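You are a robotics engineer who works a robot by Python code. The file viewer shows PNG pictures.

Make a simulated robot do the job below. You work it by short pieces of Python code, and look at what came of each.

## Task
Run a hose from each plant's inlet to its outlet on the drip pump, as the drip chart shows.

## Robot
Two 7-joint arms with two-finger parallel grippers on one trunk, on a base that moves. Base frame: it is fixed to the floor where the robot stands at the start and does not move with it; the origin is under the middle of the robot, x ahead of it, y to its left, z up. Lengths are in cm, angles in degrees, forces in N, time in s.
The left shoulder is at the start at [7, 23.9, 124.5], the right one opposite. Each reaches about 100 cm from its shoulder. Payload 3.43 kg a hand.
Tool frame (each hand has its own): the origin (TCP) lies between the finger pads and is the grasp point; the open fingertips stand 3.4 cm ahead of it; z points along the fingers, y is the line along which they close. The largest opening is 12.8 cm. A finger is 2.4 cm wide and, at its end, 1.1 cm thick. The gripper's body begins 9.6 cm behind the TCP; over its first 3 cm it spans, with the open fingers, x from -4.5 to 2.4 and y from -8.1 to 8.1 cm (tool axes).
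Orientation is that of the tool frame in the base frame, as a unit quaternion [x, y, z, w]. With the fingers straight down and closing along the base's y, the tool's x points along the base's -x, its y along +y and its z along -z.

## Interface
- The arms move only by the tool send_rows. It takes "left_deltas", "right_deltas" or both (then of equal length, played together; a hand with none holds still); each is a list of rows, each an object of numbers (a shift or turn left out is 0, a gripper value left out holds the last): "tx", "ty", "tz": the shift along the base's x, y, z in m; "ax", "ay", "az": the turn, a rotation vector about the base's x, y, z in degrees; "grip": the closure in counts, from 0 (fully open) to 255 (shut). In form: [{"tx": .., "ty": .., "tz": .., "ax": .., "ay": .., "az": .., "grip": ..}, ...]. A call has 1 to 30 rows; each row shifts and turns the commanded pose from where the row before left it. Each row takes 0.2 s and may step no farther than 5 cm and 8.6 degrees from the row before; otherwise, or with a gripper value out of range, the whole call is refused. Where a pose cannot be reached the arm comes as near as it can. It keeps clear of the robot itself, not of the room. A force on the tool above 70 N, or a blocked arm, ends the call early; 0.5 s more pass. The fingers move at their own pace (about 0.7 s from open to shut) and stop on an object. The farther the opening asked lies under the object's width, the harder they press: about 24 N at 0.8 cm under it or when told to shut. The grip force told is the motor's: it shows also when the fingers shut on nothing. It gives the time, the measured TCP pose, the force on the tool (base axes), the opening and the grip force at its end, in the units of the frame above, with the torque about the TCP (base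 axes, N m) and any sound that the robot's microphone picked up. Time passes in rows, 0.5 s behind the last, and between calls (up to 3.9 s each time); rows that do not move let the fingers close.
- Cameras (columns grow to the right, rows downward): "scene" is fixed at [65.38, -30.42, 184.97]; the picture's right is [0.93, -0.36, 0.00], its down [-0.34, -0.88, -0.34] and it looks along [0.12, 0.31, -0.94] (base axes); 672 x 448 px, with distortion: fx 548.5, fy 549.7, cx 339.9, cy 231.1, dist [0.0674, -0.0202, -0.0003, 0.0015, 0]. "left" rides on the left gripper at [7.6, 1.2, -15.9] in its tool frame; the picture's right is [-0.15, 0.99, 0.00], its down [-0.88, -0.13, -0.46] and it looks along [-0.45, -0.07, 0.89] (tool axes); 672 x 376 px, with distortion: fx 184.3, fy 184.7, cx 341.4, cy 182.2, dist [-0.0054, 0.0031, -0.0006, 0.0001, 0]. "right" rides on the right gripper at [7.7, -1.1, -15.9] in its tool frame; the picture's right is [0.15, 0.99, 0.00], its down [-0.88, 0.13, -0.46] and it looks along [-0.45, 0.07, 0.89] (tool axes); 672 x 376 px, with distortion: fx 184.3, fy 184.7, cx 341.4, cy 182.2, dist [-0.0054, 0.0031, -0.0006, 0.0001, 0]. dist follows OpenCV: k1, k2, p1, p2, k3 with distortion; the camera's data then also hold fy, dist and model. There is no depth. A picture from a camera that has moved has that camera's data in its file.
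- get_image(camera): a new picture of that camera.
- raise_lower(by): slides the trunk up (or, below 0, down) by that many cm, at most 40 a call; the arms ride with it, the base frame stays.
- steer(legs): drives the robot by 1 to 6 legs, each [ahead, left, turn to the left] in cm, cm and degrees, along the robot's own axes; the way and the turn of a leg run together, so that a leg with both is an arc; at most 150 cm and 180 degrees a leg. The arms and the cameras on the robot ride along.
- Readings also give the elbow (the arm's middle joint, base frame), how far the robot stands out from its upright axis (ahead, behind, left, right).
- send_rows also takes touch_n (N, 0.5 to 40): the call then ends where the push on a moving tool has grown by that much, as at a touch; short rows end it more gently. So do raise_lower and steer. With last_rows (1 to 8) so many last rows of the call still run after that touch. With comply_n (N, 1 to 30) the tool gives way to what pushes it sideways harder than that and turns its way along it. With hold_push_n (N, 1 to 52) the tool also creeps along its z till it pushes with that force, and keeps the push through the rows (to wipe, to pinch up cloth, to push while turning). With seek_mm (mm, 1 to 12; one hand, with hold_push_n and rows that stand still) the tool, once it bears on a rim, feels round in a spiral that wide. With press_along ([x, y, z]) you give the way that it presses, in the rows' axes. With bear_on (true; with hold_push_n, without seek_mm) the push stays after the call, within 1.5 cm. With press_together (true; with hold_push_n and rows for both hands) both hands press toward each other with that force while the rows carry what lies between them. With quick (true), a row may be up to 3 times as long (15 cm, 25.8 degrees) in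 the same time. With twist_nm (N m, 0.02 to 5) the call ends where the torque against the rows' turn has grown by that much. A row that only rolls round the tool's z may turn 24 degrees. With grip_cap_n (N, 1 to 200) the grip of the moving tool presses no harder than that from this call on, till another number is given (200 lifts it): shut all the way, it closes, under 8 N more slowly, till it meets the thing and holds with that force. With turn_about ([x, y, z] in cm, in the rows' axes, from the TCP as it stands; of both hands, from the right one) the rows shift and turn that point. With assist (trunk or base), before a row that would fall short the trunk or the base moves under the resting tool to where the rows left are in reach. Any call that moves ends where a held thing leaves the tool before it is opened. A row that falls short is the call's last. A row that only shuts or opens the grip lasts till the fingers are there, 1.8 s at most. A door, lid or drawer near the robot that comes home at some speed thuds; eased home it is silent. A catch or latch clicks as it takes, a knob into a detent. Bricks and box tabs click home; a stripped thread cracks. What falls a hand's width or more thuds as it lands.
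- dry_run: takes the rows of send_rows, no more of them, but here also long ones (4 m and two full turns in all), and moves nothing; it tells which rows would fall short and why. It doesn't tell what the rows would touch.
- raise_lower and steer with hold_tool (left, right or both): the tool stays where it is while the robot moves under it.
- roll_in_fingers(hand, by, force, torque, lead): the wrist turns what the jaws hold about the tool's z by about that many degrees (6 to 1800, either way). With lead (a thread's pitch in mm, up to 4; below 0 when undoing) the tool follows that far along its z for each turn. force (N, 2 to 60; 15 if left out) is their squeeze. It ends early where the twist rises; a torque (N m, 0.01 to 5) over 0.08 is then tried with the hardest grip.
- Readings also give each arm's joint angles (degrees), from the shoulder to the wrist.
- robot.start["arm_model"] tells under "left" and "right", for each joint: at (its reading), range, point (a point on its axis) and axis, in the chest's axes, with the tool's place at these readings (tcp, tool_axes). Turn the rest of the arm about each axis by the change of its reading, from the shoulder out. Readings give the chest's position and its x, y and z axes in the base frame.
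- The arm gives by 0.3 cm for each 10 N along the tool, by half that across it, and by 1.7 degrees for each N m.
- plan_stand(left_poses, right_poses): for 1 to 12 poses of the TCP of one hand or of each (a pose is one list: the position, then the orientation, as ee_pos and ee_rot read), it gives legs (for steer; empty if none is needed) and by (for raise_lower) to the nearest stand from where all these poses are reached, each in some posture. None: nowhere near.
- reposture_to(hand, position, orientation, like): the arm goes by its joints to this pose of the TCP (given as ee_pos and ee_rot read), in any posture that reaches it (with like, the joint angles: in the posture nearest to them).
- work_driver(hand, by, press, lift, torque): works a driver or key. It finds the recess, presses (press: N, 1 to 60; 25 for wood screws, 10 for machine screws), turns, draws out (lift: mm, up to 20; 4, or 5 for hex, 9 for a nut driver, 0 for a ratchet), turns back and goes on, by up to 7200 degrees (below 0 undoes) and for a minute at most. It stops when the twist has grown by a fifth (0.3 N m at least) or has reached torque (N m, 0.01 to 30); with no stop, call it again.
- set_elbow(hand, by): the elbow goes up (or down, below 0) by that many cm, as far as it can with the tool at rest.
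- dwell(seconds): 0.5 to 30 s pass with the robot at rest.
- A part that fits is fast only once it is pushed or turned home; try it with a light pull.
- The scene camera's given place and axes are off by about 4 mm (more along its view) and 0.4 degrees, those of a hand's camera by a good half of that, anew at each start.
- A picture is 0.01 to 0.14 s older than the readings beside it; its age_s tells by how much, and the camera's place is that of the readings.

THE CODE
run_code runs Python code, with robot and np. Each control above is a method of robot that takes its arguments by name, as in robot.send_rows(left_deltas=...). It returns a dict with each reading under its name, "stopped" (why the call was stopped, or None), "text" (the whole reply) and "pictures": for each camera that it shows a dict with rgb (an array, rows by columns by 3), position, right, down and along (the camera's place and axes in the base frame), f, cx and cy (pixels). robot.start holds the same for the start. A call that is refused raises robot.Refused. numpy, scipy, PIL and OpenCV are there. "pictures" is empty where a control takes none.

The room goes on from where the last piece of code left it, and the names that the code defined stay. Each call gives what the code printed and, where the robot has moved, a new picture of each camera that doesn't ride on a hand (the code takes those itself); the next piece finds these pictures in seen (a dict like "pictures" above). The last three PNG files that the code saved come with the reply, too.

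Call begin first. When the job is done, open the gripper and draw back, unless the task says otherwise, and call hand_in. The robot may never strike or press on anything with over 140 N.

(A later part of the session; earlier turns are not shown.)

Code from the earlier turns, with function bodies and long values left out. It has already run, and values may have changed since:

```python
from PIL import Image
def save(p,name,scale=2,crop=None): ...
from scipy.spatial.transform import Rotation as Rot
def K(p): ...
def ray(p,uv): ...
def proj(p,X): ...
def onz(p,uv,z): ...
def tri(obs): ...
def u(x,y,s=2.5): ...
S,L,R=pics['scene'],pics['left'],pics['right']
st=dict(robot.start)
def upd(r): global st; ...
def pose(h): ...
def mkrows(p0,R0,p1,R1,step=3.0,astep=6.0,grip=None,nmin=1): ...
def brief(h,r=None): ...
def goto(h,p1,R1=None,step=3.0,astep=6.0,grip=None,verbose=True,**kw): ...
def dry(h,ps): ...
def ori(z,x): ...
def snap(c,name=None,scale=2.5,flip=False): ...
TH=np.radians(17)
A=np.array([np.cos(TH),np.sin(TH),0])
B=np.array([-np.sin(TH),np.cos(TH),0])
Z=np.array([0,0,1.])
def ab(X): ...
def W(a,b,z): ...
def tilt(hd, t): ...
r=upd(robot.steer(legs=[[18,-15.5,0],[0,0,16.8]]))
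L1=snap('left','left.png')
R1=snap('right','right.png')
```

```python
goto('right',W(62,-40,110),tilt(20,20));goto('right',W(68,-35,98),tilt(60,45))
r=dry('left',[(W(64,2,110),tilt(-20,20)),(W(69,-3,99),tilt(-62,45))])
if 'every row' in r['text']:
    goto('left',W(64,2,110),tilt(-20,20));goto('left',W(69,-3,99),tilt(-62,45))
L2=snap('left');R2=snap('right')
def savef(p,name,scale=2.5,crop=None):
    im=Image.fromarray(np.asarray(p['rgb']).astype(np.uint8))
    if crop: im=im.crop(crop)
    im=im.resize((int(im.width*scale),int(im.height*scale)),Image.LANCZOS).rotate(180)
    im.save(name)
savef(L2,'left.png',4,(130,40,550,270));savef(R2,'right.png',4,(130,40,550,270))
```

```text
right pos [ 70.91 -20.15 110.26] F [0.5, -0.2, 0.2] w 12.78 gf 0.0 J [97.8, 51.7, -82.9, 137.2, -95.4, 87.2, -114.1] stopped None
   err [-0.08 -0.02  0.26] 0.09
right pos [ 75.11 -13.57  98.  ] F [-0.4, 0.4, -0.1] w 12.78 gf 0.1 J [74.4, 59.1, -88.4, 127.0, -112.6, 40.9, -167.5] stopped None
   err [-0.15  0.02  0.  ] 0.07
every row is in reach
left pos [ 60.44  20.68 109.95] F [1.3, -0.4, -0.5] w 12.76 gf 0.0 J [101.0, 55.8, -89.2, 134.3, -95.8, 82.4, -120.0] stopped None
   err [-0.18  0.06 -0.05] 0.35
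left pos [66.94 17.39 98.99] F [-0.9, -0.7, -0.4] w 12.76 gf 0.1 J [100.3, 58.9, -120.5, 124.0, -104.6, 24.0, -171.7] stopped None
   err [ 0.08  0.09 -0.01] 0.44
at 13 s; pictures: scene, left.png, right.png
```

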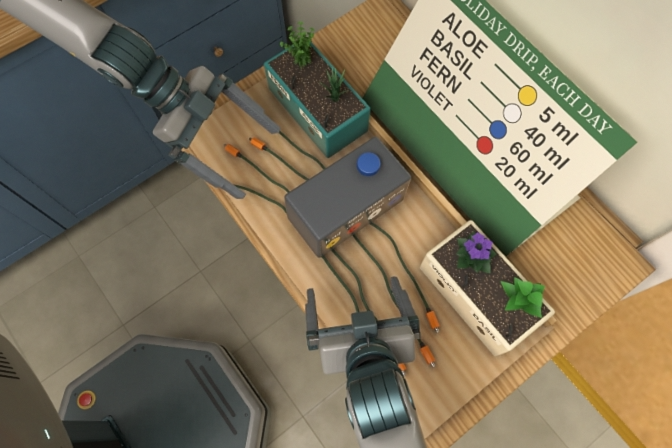

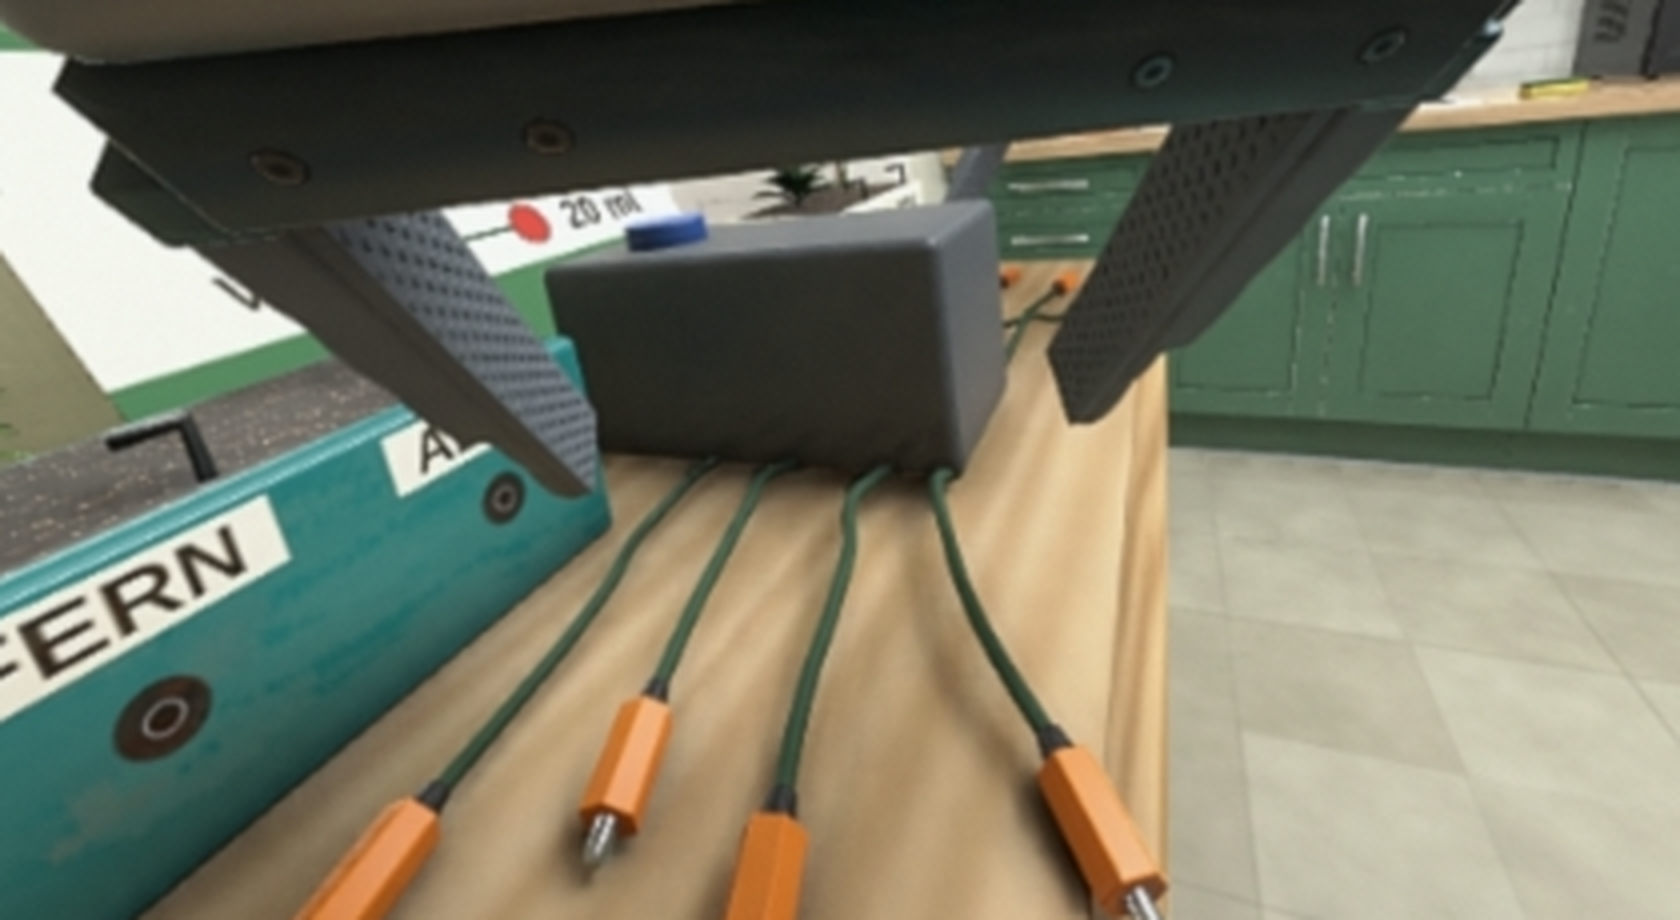

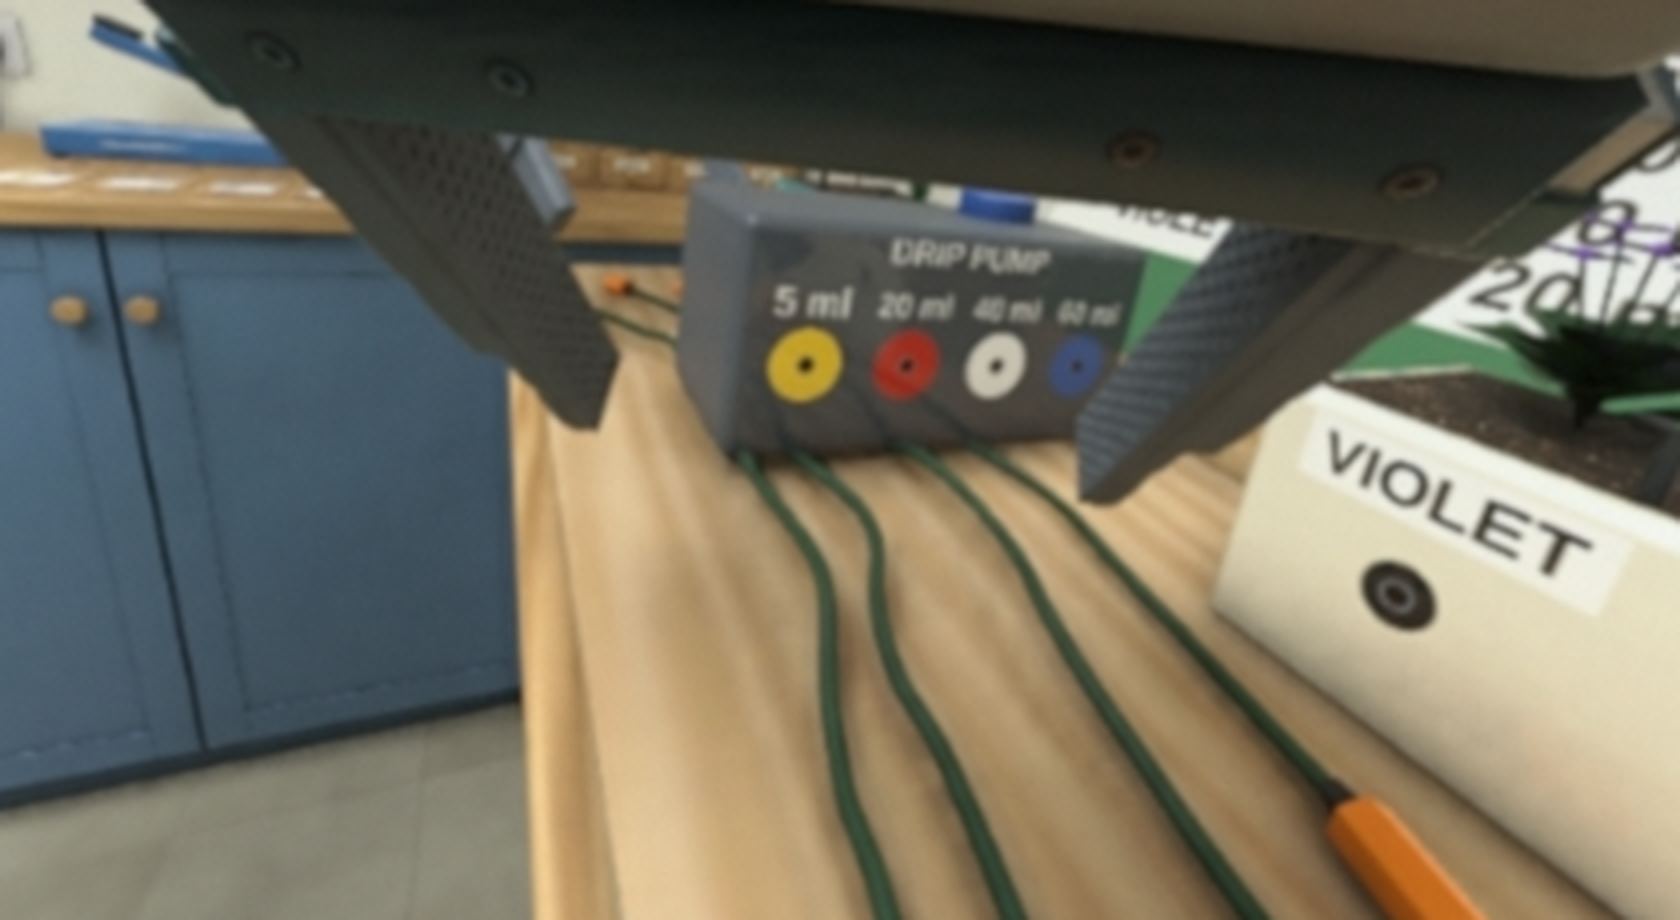

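```python
def uf(x,y,crop=(130,40,550,270),s=4): return (crop[2]-(x+.5)/s-.5, crop[3]-(y+.5)/s-.5)
def uc(x,y,crop,s): return (crop[0]+(x+.5)/s-.5, crop[1]+(y+.5)/s-.5)
ca=(270,130,430,280);cb=(240,20,400,170);cc=(400,210,570,370)
for n,obs in [('yellow',[(R2,uf(805,364)),(S,uc(378,677,ca,6))]),('red',[(R2,uf(907,365)),(S,uc(503,590,ca,6))]),('white',[(R2,uf(996,366)),(S,uc(628,506,ca,6))]),('blue',[(R2,uf(1077,366)),(S,uc(748,423,ca,6))]),
 ('violet',[(R2,uf(1398,595)),(S,uc(245,441,cc,6)),(R1,u(784,480))]),('basil',[(S,uc(486,723,cc,6)),(R1,u(692,467))]),
 ('fern',[(L2,uf(163,717)),(S,uc(243,444,cb,6))]),('aloe',[(L2,uf(504,497)),(S,uc(425,661,cb,6))]),
 ('pump FL top',[(L2,uf(935,240)),(L1,u(552,255)),(S,uc(95,403,ca,6))]),('pump FR top',[(L2,uf(990,203)),(L1,u(446,268)),(R2,uf(752,216)),(S,uc(298,660,ca,6))]),
 ('pump BL top',[(L2,uf(548,272)),(L1,u(628,457)),(S,uc(632,45,ca,6))]),
 ('pump FL bot',[(L2,uf(960,475)),(L1,u(603,245))]),('pump FR bot',[(R2,uf(730,457)),(S,uc(298,762,ca,6))]),
 ('flower',[(L1,u(360,492)),(S,uc(472,218,cc,6))]),('basil top',[(L1,u(225,522)),(S,uc(790,500,cc,6))]),('fern top',[(L1,u(820,450)),(S,uc(365,60,cb,6))]),('cap',[(L1,u(572,423)),(S,uc(593,195,ca,6))]),
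 ]:
    X,e=tri(obs);print(n,ab(X),e)
savef(L2,'a.png',10,(280,130,400,190));savef(R2,'b.png',10,(260,130,380,190))
```

```text
yellow [ 71.87 -23.49  93.66] [0.32, 0.32]
red [ 76.55 -23.7   93.49] [0.43, 0.43]
white [ 81.18 -23.95  93.33] [0.45, 0.45]
blue [ 85.79 -24.18  93.23] [0.53, 0.53]
violet [ 81.69 -41.18  93.33] [0.46, 0.7, 0.28]
basil [ 80.57 -50.73  95.29] [0.41, 0.41]
fern [82.04  6.45 93.81] [0.23, 0.23]
aloe [81.85 -3.37 93.81] [0.21, 0.21]
pump FL top [ 69.19 -13.87  99.93] [0.09, 0.19, 0.12]
pump FR top [ 69.05 -23.5   99.77] [0.15, 0.1, 0.37, 0.21]
pump BL top [ 88.53 -14.52  99.33] [0.41, 0.57, 0.41]
pump FL bot [ 68.89 -14.27  90.06] [0.08, 0.08]
pump FR bot [ 69.12 -22.92  89.37] [0.29, 0.29]
flower [ 87.08 -40.51 103.32] [0.07, 0.07]
basil top [ 86.82 -50.73 106.57] [0.04, 0.04]
fern top [ 87.76   6.36 107.46] [0.34, 0.34]
cap [ 83.76 -17.89 101.21] [0.07, 0.07]
at 13 s; pictures: a.png, b.png
```

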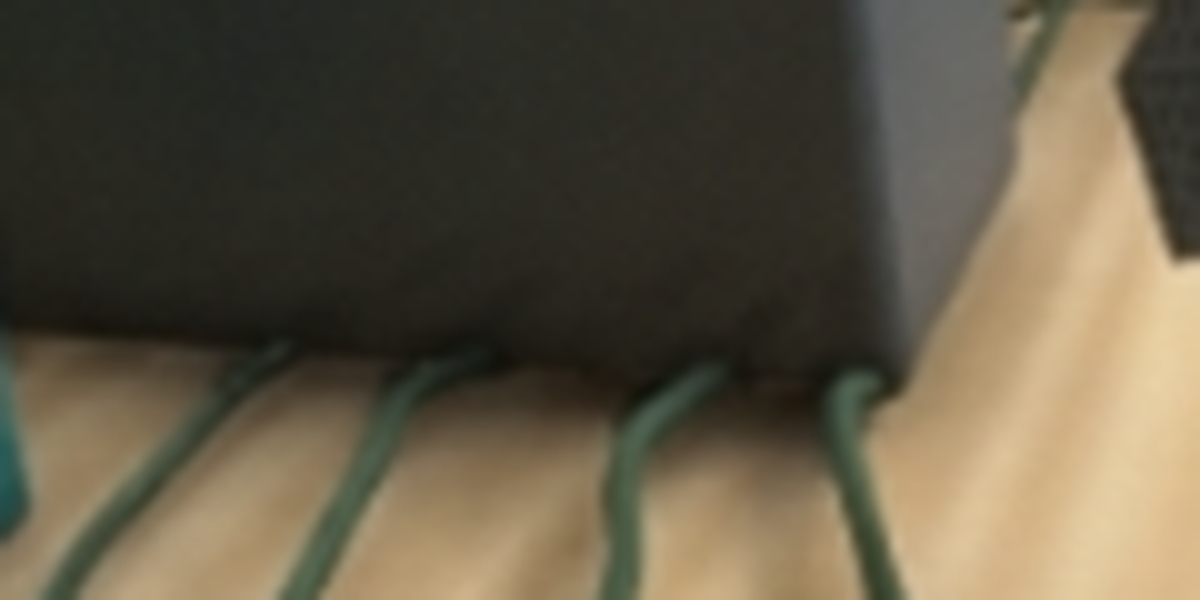

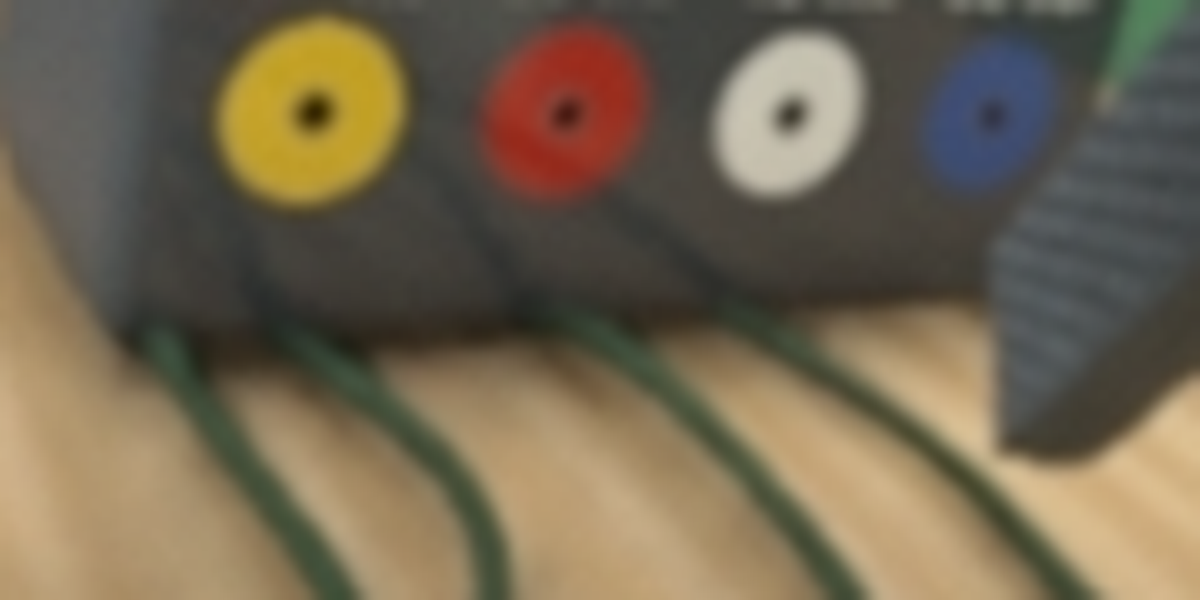

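```python
PUMP0=dict(c=np.array([78.8,-19.0]),yaw=-2.3)
goto('left',W(64,6,104),tilt(-55,40))
goto('right',W(66,-33,110),tilt(30,20))
goto('right',W(78.8,-19,110),tilt(-2.3,0))
R3=snap('right','right.png');L3=snap('left');savef(L3,'left.png',4,(130,40,550,270))
```

```text
left pos [ 59.46  24.09 103.99] F [-0.7, -0.4, 0.2] w 12.76 gf 0.1 J [130.9, 67.7, -146.3, 132.8, -96.7, 27.7, -172.5] stopped None
   err [ 0.01 -0.36 -0.01] 0.39
right pos [ 72.59 -11.98 110.26] F [0.6, -0.1, -0.2] w 12.78 gf 0.0 J [95.0, 41.3, -82.3, 128.3, -97.3, 85.3, -123.0] stopped None
   err [-0.17  0.28  0.26] 0.32
right pos [ 81.08   4.92 109.9 ] F [0.3, 0.1, 0.6] w 12.78 gf 0.0 J [96.5, 9.8, -86.3, 76.0, -85.0, 96.4, -110.9] stopped None
   err [ 0.17  0.05 -0.1 ] 0.61
at 19 s; pictures: scene, right.png, left.png
```

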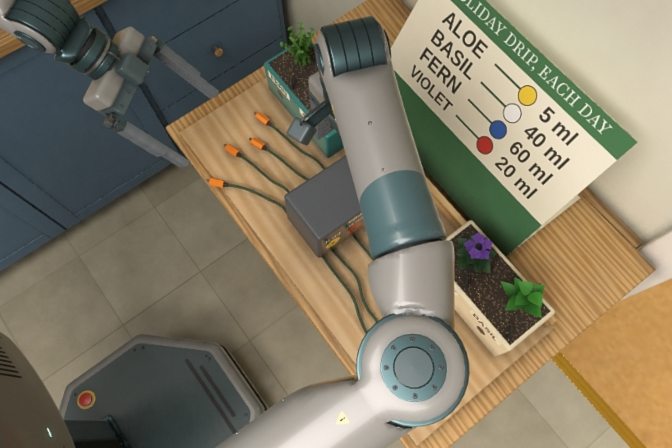

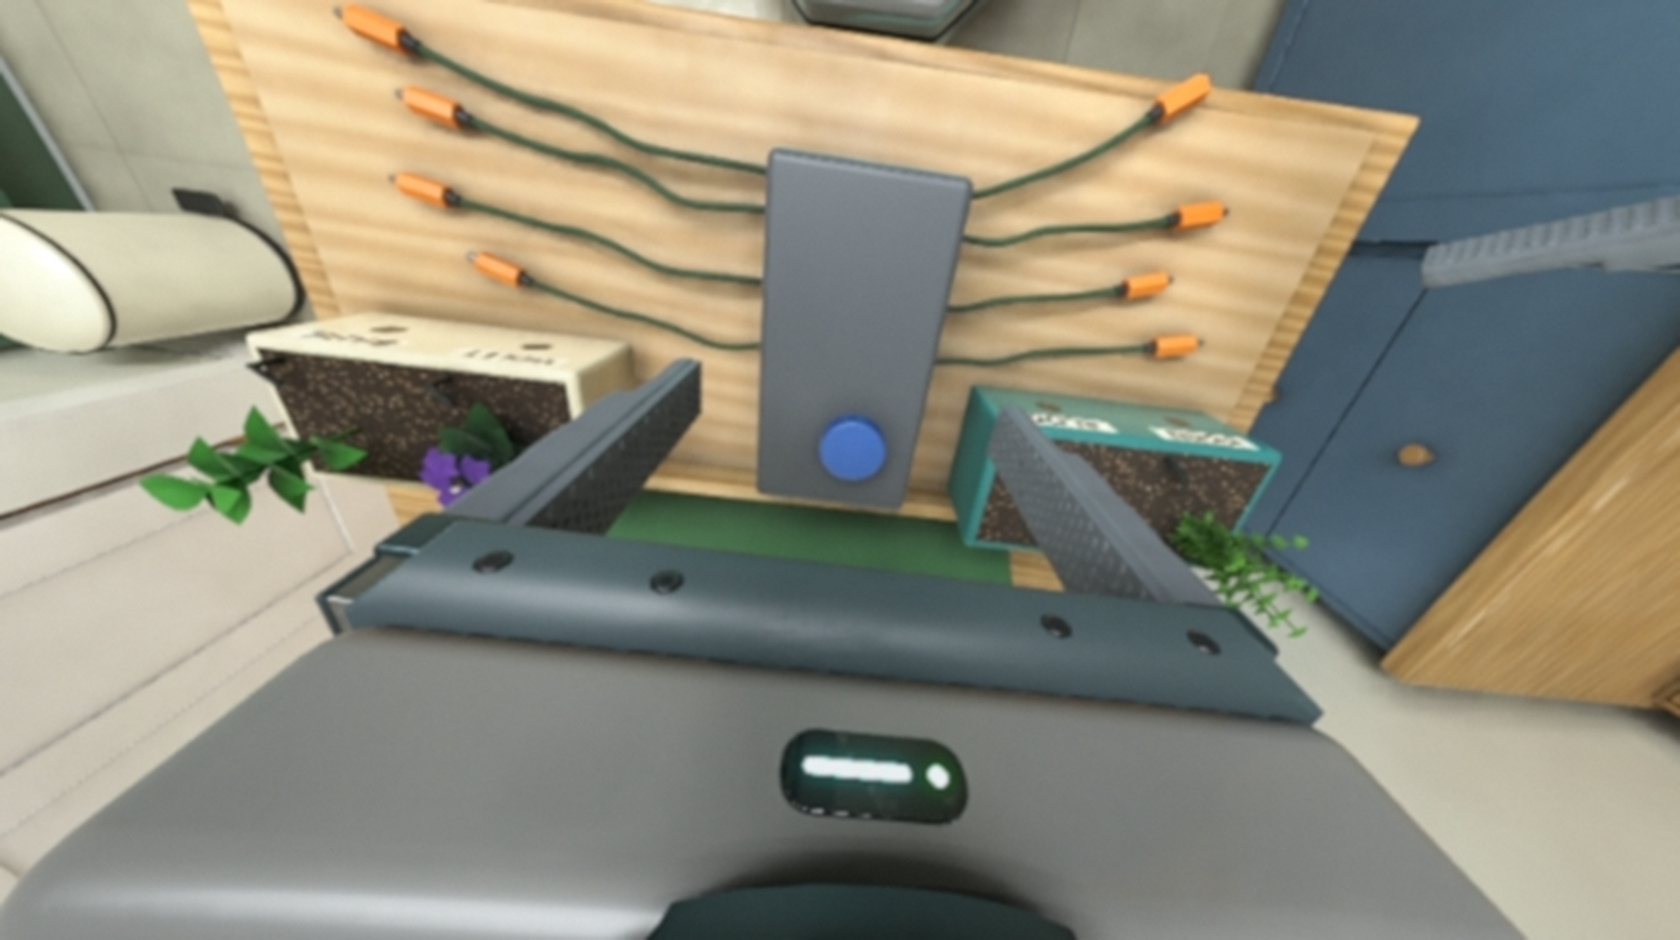

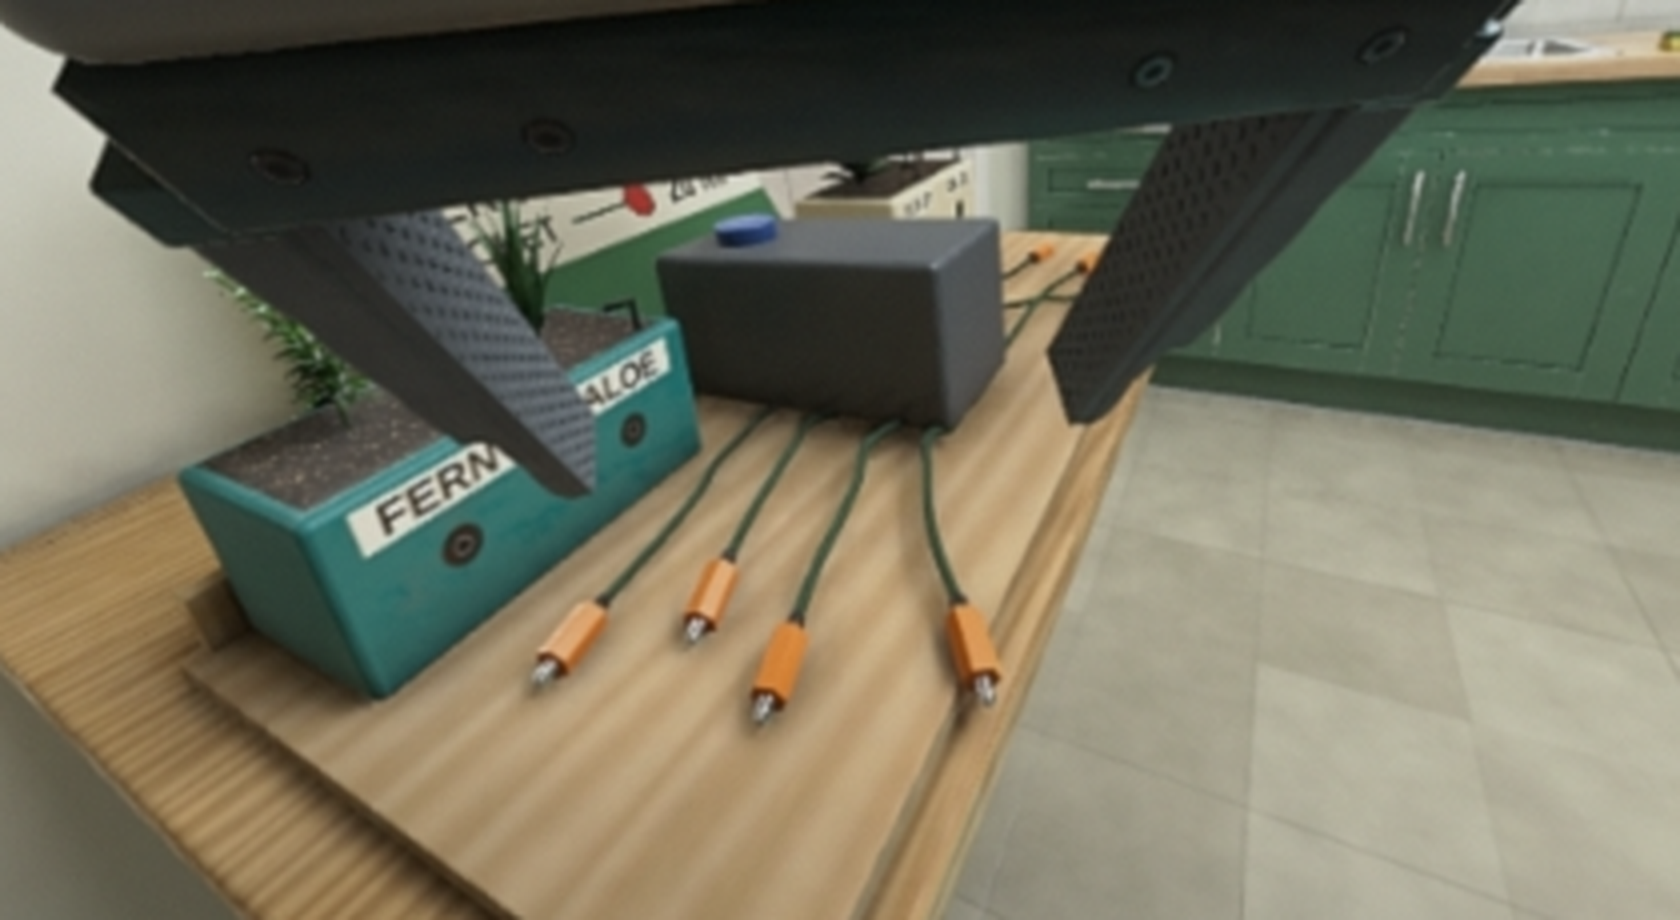

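```python
for n,obs in [('FL',[(R3,u(969,181)),(L3,uf(935,266)),(L2,uf(935,240)),(L1,u(552,255))]),('FR',[(R3,u(772,151)),(L3,uf(997,220)),(L1,u(446,268)),(R2,uf(752,216))]),
  ('BL',[(R3,u(902,507)),(L3,uf(659,260)),(L2,uf(548,272))]),('BR',[(R3,u(758,491)),(L1,u(543,461))]),
  ('fern',[(L2,uf(163,717)),(L3,uf(463,545)),(R3,u(1177,423))]),('aloe',[(L2,uf(504,497)),(L3,uf(634,429)),(R3,u(1048,408))]),
  ('violet',[(R2,uf(1398,595)),(R3,u(537,347)),(R1,u(784,480))]),('basil',[(R3,u(390,330)),(R1,u(692,467)),(S,uc(486,723,cc,6))])]:
    X,e=tri(obs);print(n,ab(X),e)
print(st['right_elbow'],ab(st['right_elbow']))
```

```text
FL [ 69.15 -14.21  99.78] [0.31, 0.04, 0.07, 0.27]
FR [ 68.93 -23.94  99.67] [0.37, 0.02, 0.23, 0.34]
BL [ 88.51 -14.72  98.91] [0.05, 0.1, 0.05]
BR [ 88.4  -24.78  98.64] [0.05, 0.05]
fern [82.34  6.12 93.45] [0.06, 0.07, 0.03]
aloe [82.2  -4.   93.41] [0.09, 0.07, 0.02]
violet [ 81.47 -41.57  93.44] [0.17, 0.13, 0.15]
basil [ 80.92 -50.82  94.4 ] [0.12, 0.47, 0.42]
[73.61, -28.24, 130.07] [ 62.14 -48.53 130.07]
at 19 s; pictures: none, as the robot has not moved
```

```python
PUMP0=dict(c=np.array([78.75,-19.4]),yaw=-2.0)
goto('right',W(78.75,-19.4,105),tilt(-2,0))
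r=goto('right',W(78.75,-19.4,97.0),tilt(-2,0),step=1,touch_n=6)
if not r['stopped']:
    r=upd(robot.send_rows(right_deltas=[{'grip':255}]));brief('right')
    print(robot.dwell(seconds=0.5)['right_force'])
    for i in range(4):
        r=upd(robot.send_rows(right_deltas=[{'tz':0.002},{},{}]));brief('right');print(r['right_ft_torque'])
        if r['right_force'][2]<-25: break
L4=snap('left');savef(L4,'left.png',4,(130,40,550,270))
```

```text
right pos [ 80.95   4.62 104.86] F [0.0, 0.0, 0.7] w 12.78 gf 0.1 J [92.7, 10.8, -88.1, 78.3, -88.1, 92.7, -110.8] stopped None
   err [-0.03  0.15 -0.14] 0.06
right pos [80.92  4.19 97.07] F [0.8, 0.0, 0.8] w 12.78 gf 0.0 J [86.8, 11.6, -91.2, 79.4, -92.9, 87.5, -110.5] stopped None
   err [-0.06 -0.28  0.07] 0.06
right pos [80.84  4.44 97.08] F [0.4, 7.7, 0.5] w 10.22 gf 23.9 J [86.8, 11.7, -91.0, 79.7, -93.0, 87.1, -110.5] stopped None
[-0.7, 7.0, -0.5]
right pos [80.85  4.45 97.09] F [-0.2, 6.0, -3.1] w 10.22 gf 24.4 J [86.8, 11.6, -91.0, 79.6, -92.9, 87.2, -110.5] stopped None
[0.08, -0.03, -0.05]
right pos [80.85  4.41 97.1 ] F [-0.4, 6.6, -8.5] w 10.22 gf 24.0 J [86.8, 11.8, -90.9, 79.9, -92.9, 87.1, -110.4] stopped None
[0.24, -0.09, -0.04]
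right pos [80.85  4.39 97.11] F [0.1, 7.4, -10.2] w 10.22 gf 23.9 J [86.8, 12.0, -90.9, 80.1, -92.9, 87.0, -110.3] stopped None
[0.31, -0.14, 0.02]
right pos [80.73  4.14 97.16] F [-2.7, 1.5, -12.0] w 10.22 gf 24.0 J [86.9, 11.7, -91.1, 79.7, -92.6, 87.7, -110.5] stopped None
[-0.23, -0.14, -0.08]
at 29 s; pictures: scene, left.png
```

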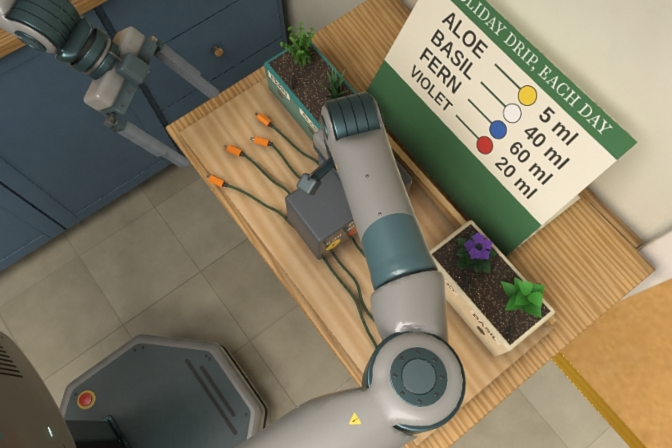

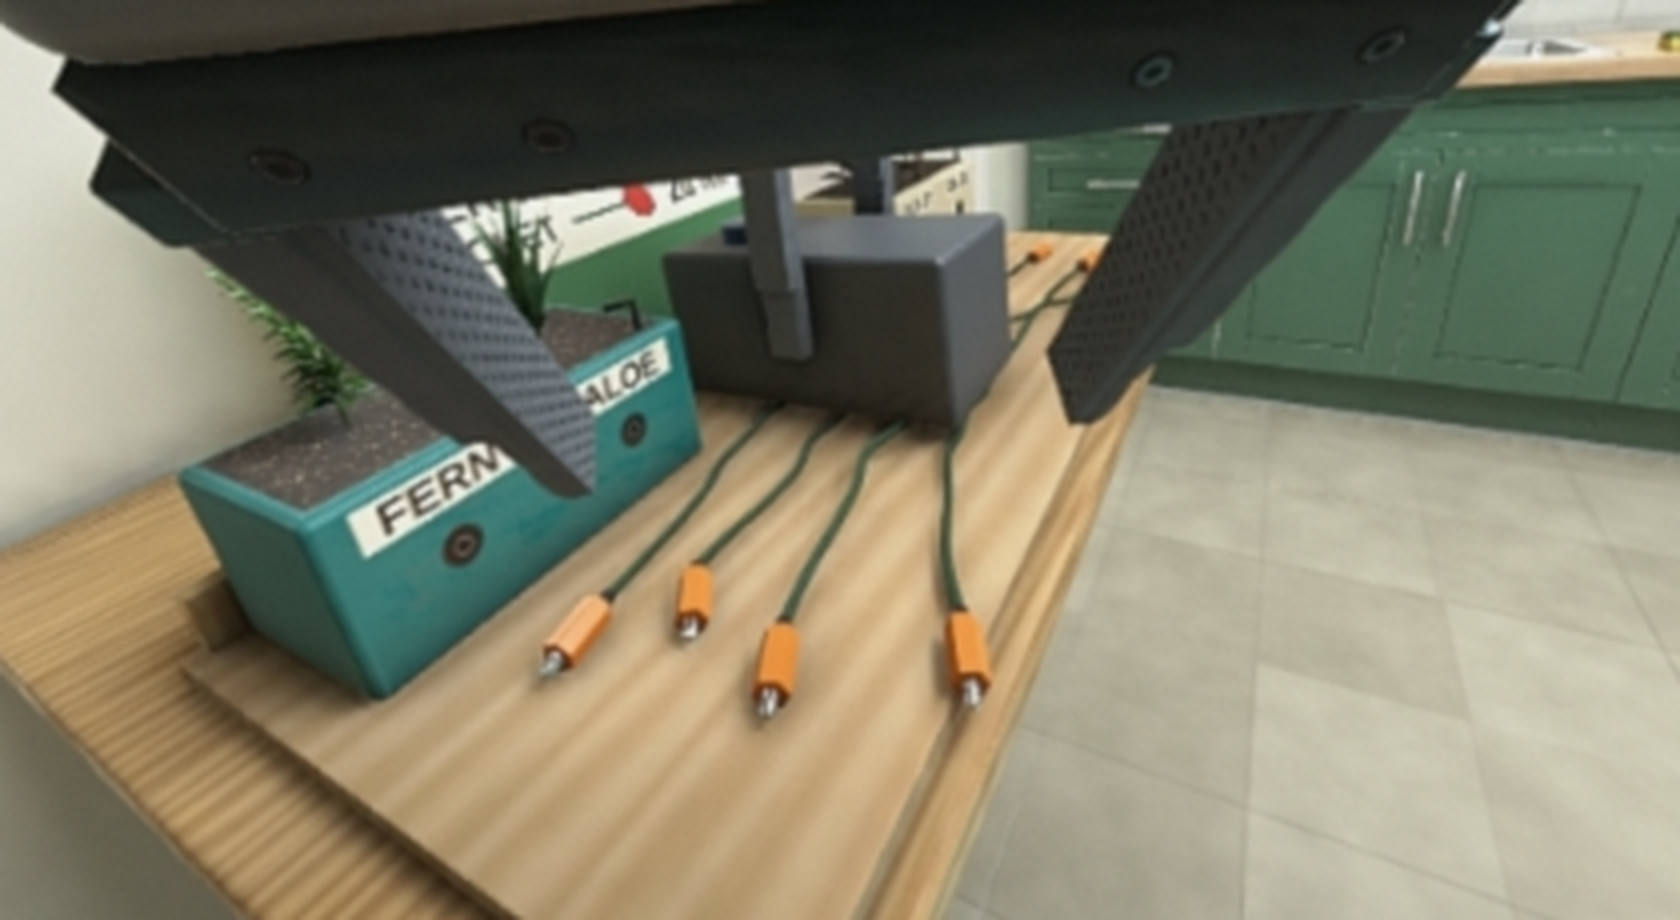

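```python
r=upd(robot.send_rows(right_deltas=[{'tz':0.004}]*5+[{},{}]));brief('right');print(r['right_ft_torque'])
L5=snap('left');savef(L5,'a.png',4,(130,40,550,270))
if abs(r['right_force'][2])<20:
    r=upd(robot.send_rows(right_deltas=[{'tz':0.005}]*6+[{},{}]));brief('right');print(r['right_ft_torque'])
L6=snap('left');savef(L6,'b.png',4,(130,40,550,270))
R6=snap('right','right.png')
```

```text
right pos [81.04  4.07 99.92] F [-0.9, 0.7, -18.4] w 10.22 gf 24.3 J [89.0, 12.1, -89.8, 80.3, -91.1, 89.4, -110.2] stopped None
[0.01, -0.01, -0.04]
right pos [ 80.98   4.22 102.77] F [-0.3, 0.3, -18.3] w 10.22 gf 23.8 J [91.1, 11.9, -88.6, 80.1, -89.3, 91.4, -110.3] stopped None
[-0.01, 0.06, -0.02]
at 33 s; pictures: scene, a.png, b.png, right.png
```

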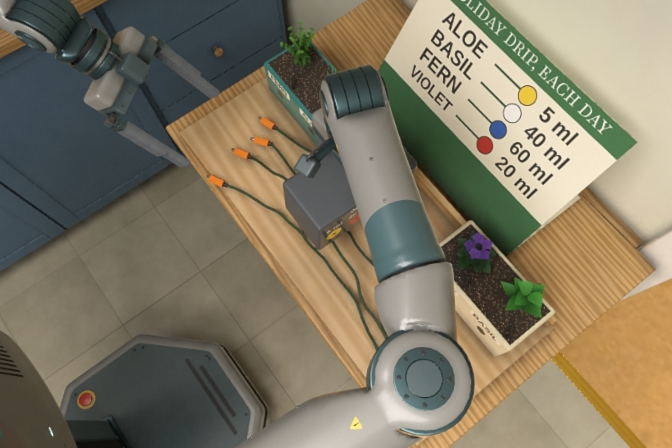

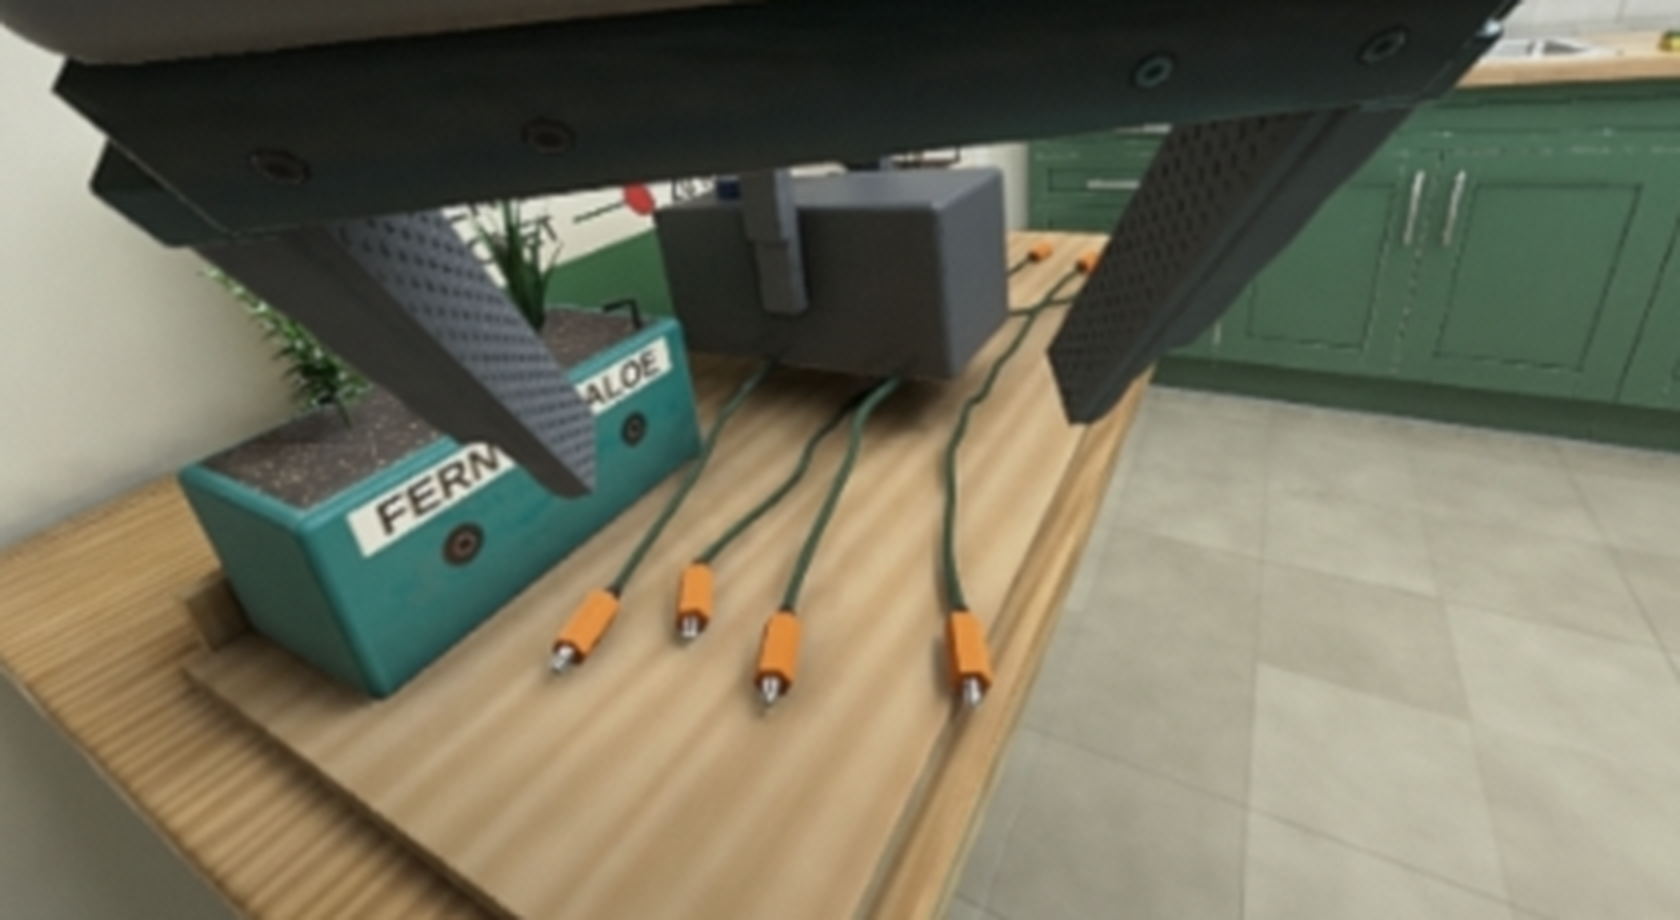

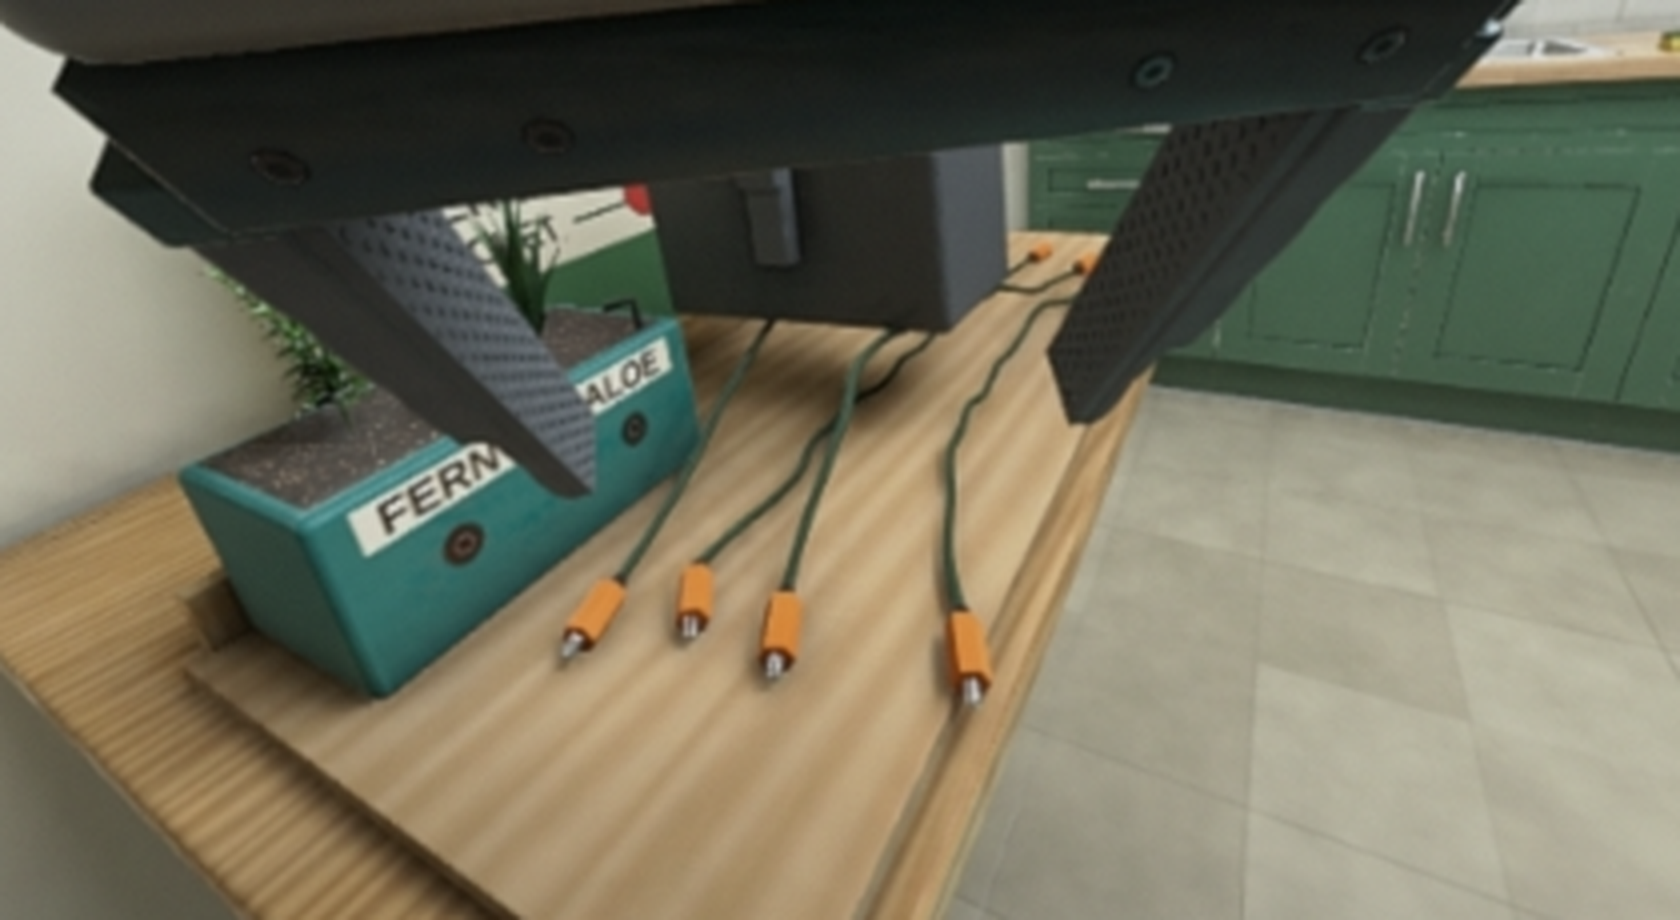

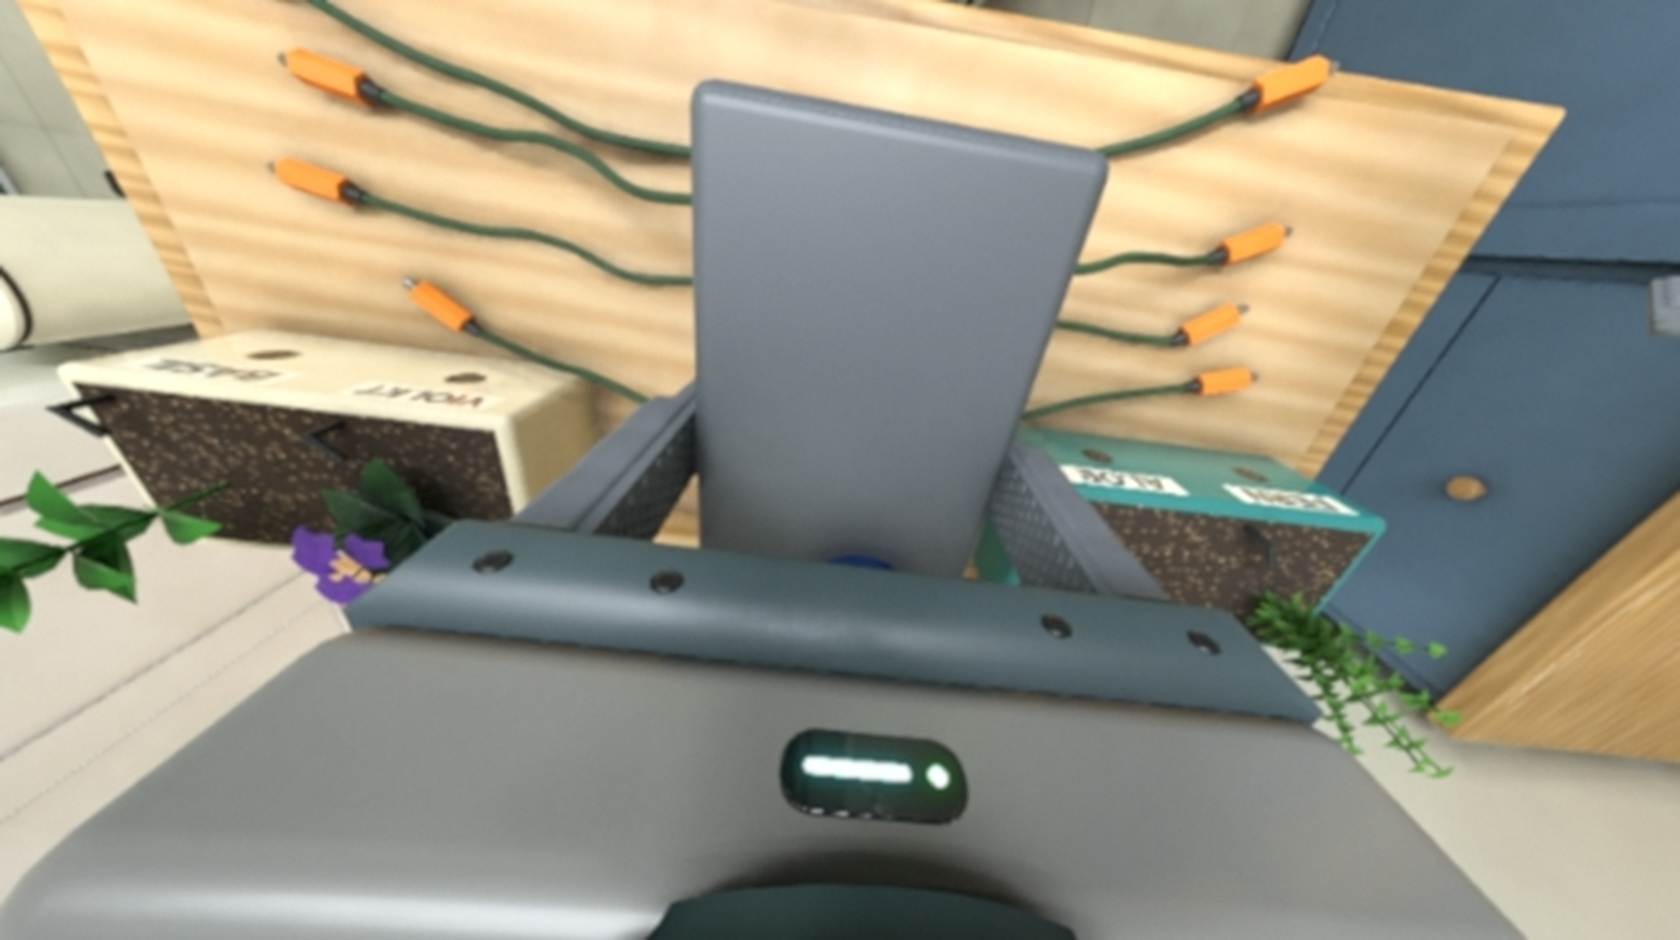

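```python
r=dry('left',[(W(68,0,100),tilt(-60,48)),(W(68,-2,97),tilt(-60,60))])
if 'every row' in r['text']:
    goto('left',W(68,0,100),tilt(-60,48));goto('left',W(68,-2,97),tilt(-60,60),step=1.5,touch_n=6)
L7=snap('left');savef(L7,'a.png',4,(130,40,550,270));savef(L7,'b.png',10,(270,130,420,220))
print(ab(L7['position']))
```

```text
every row is in reach
left pos [ 65.11  20.27 100.22] F [0.5, 0.6, -0.6] w 12.76 gf 0.0 J [119.5, 57.9, -144.2, 126.1, -102.7, 10.5, -170.2] stopped None
   err [0.08 0.39 0.22] 0.57
left pos [65.65 17.7  96.89] F [-0.4, 0.1, -0.6] w 12.76 gf 0.1 J [86.9, 65.8, -114.9, 125.3, -130.4, 8.9, -156.5] stopped None
   err [ 0.04 -0.27 -0.11] 0.23
[59.9  13.45 98.18]
at 37 s; pictures: scene, a.png, b.png
```

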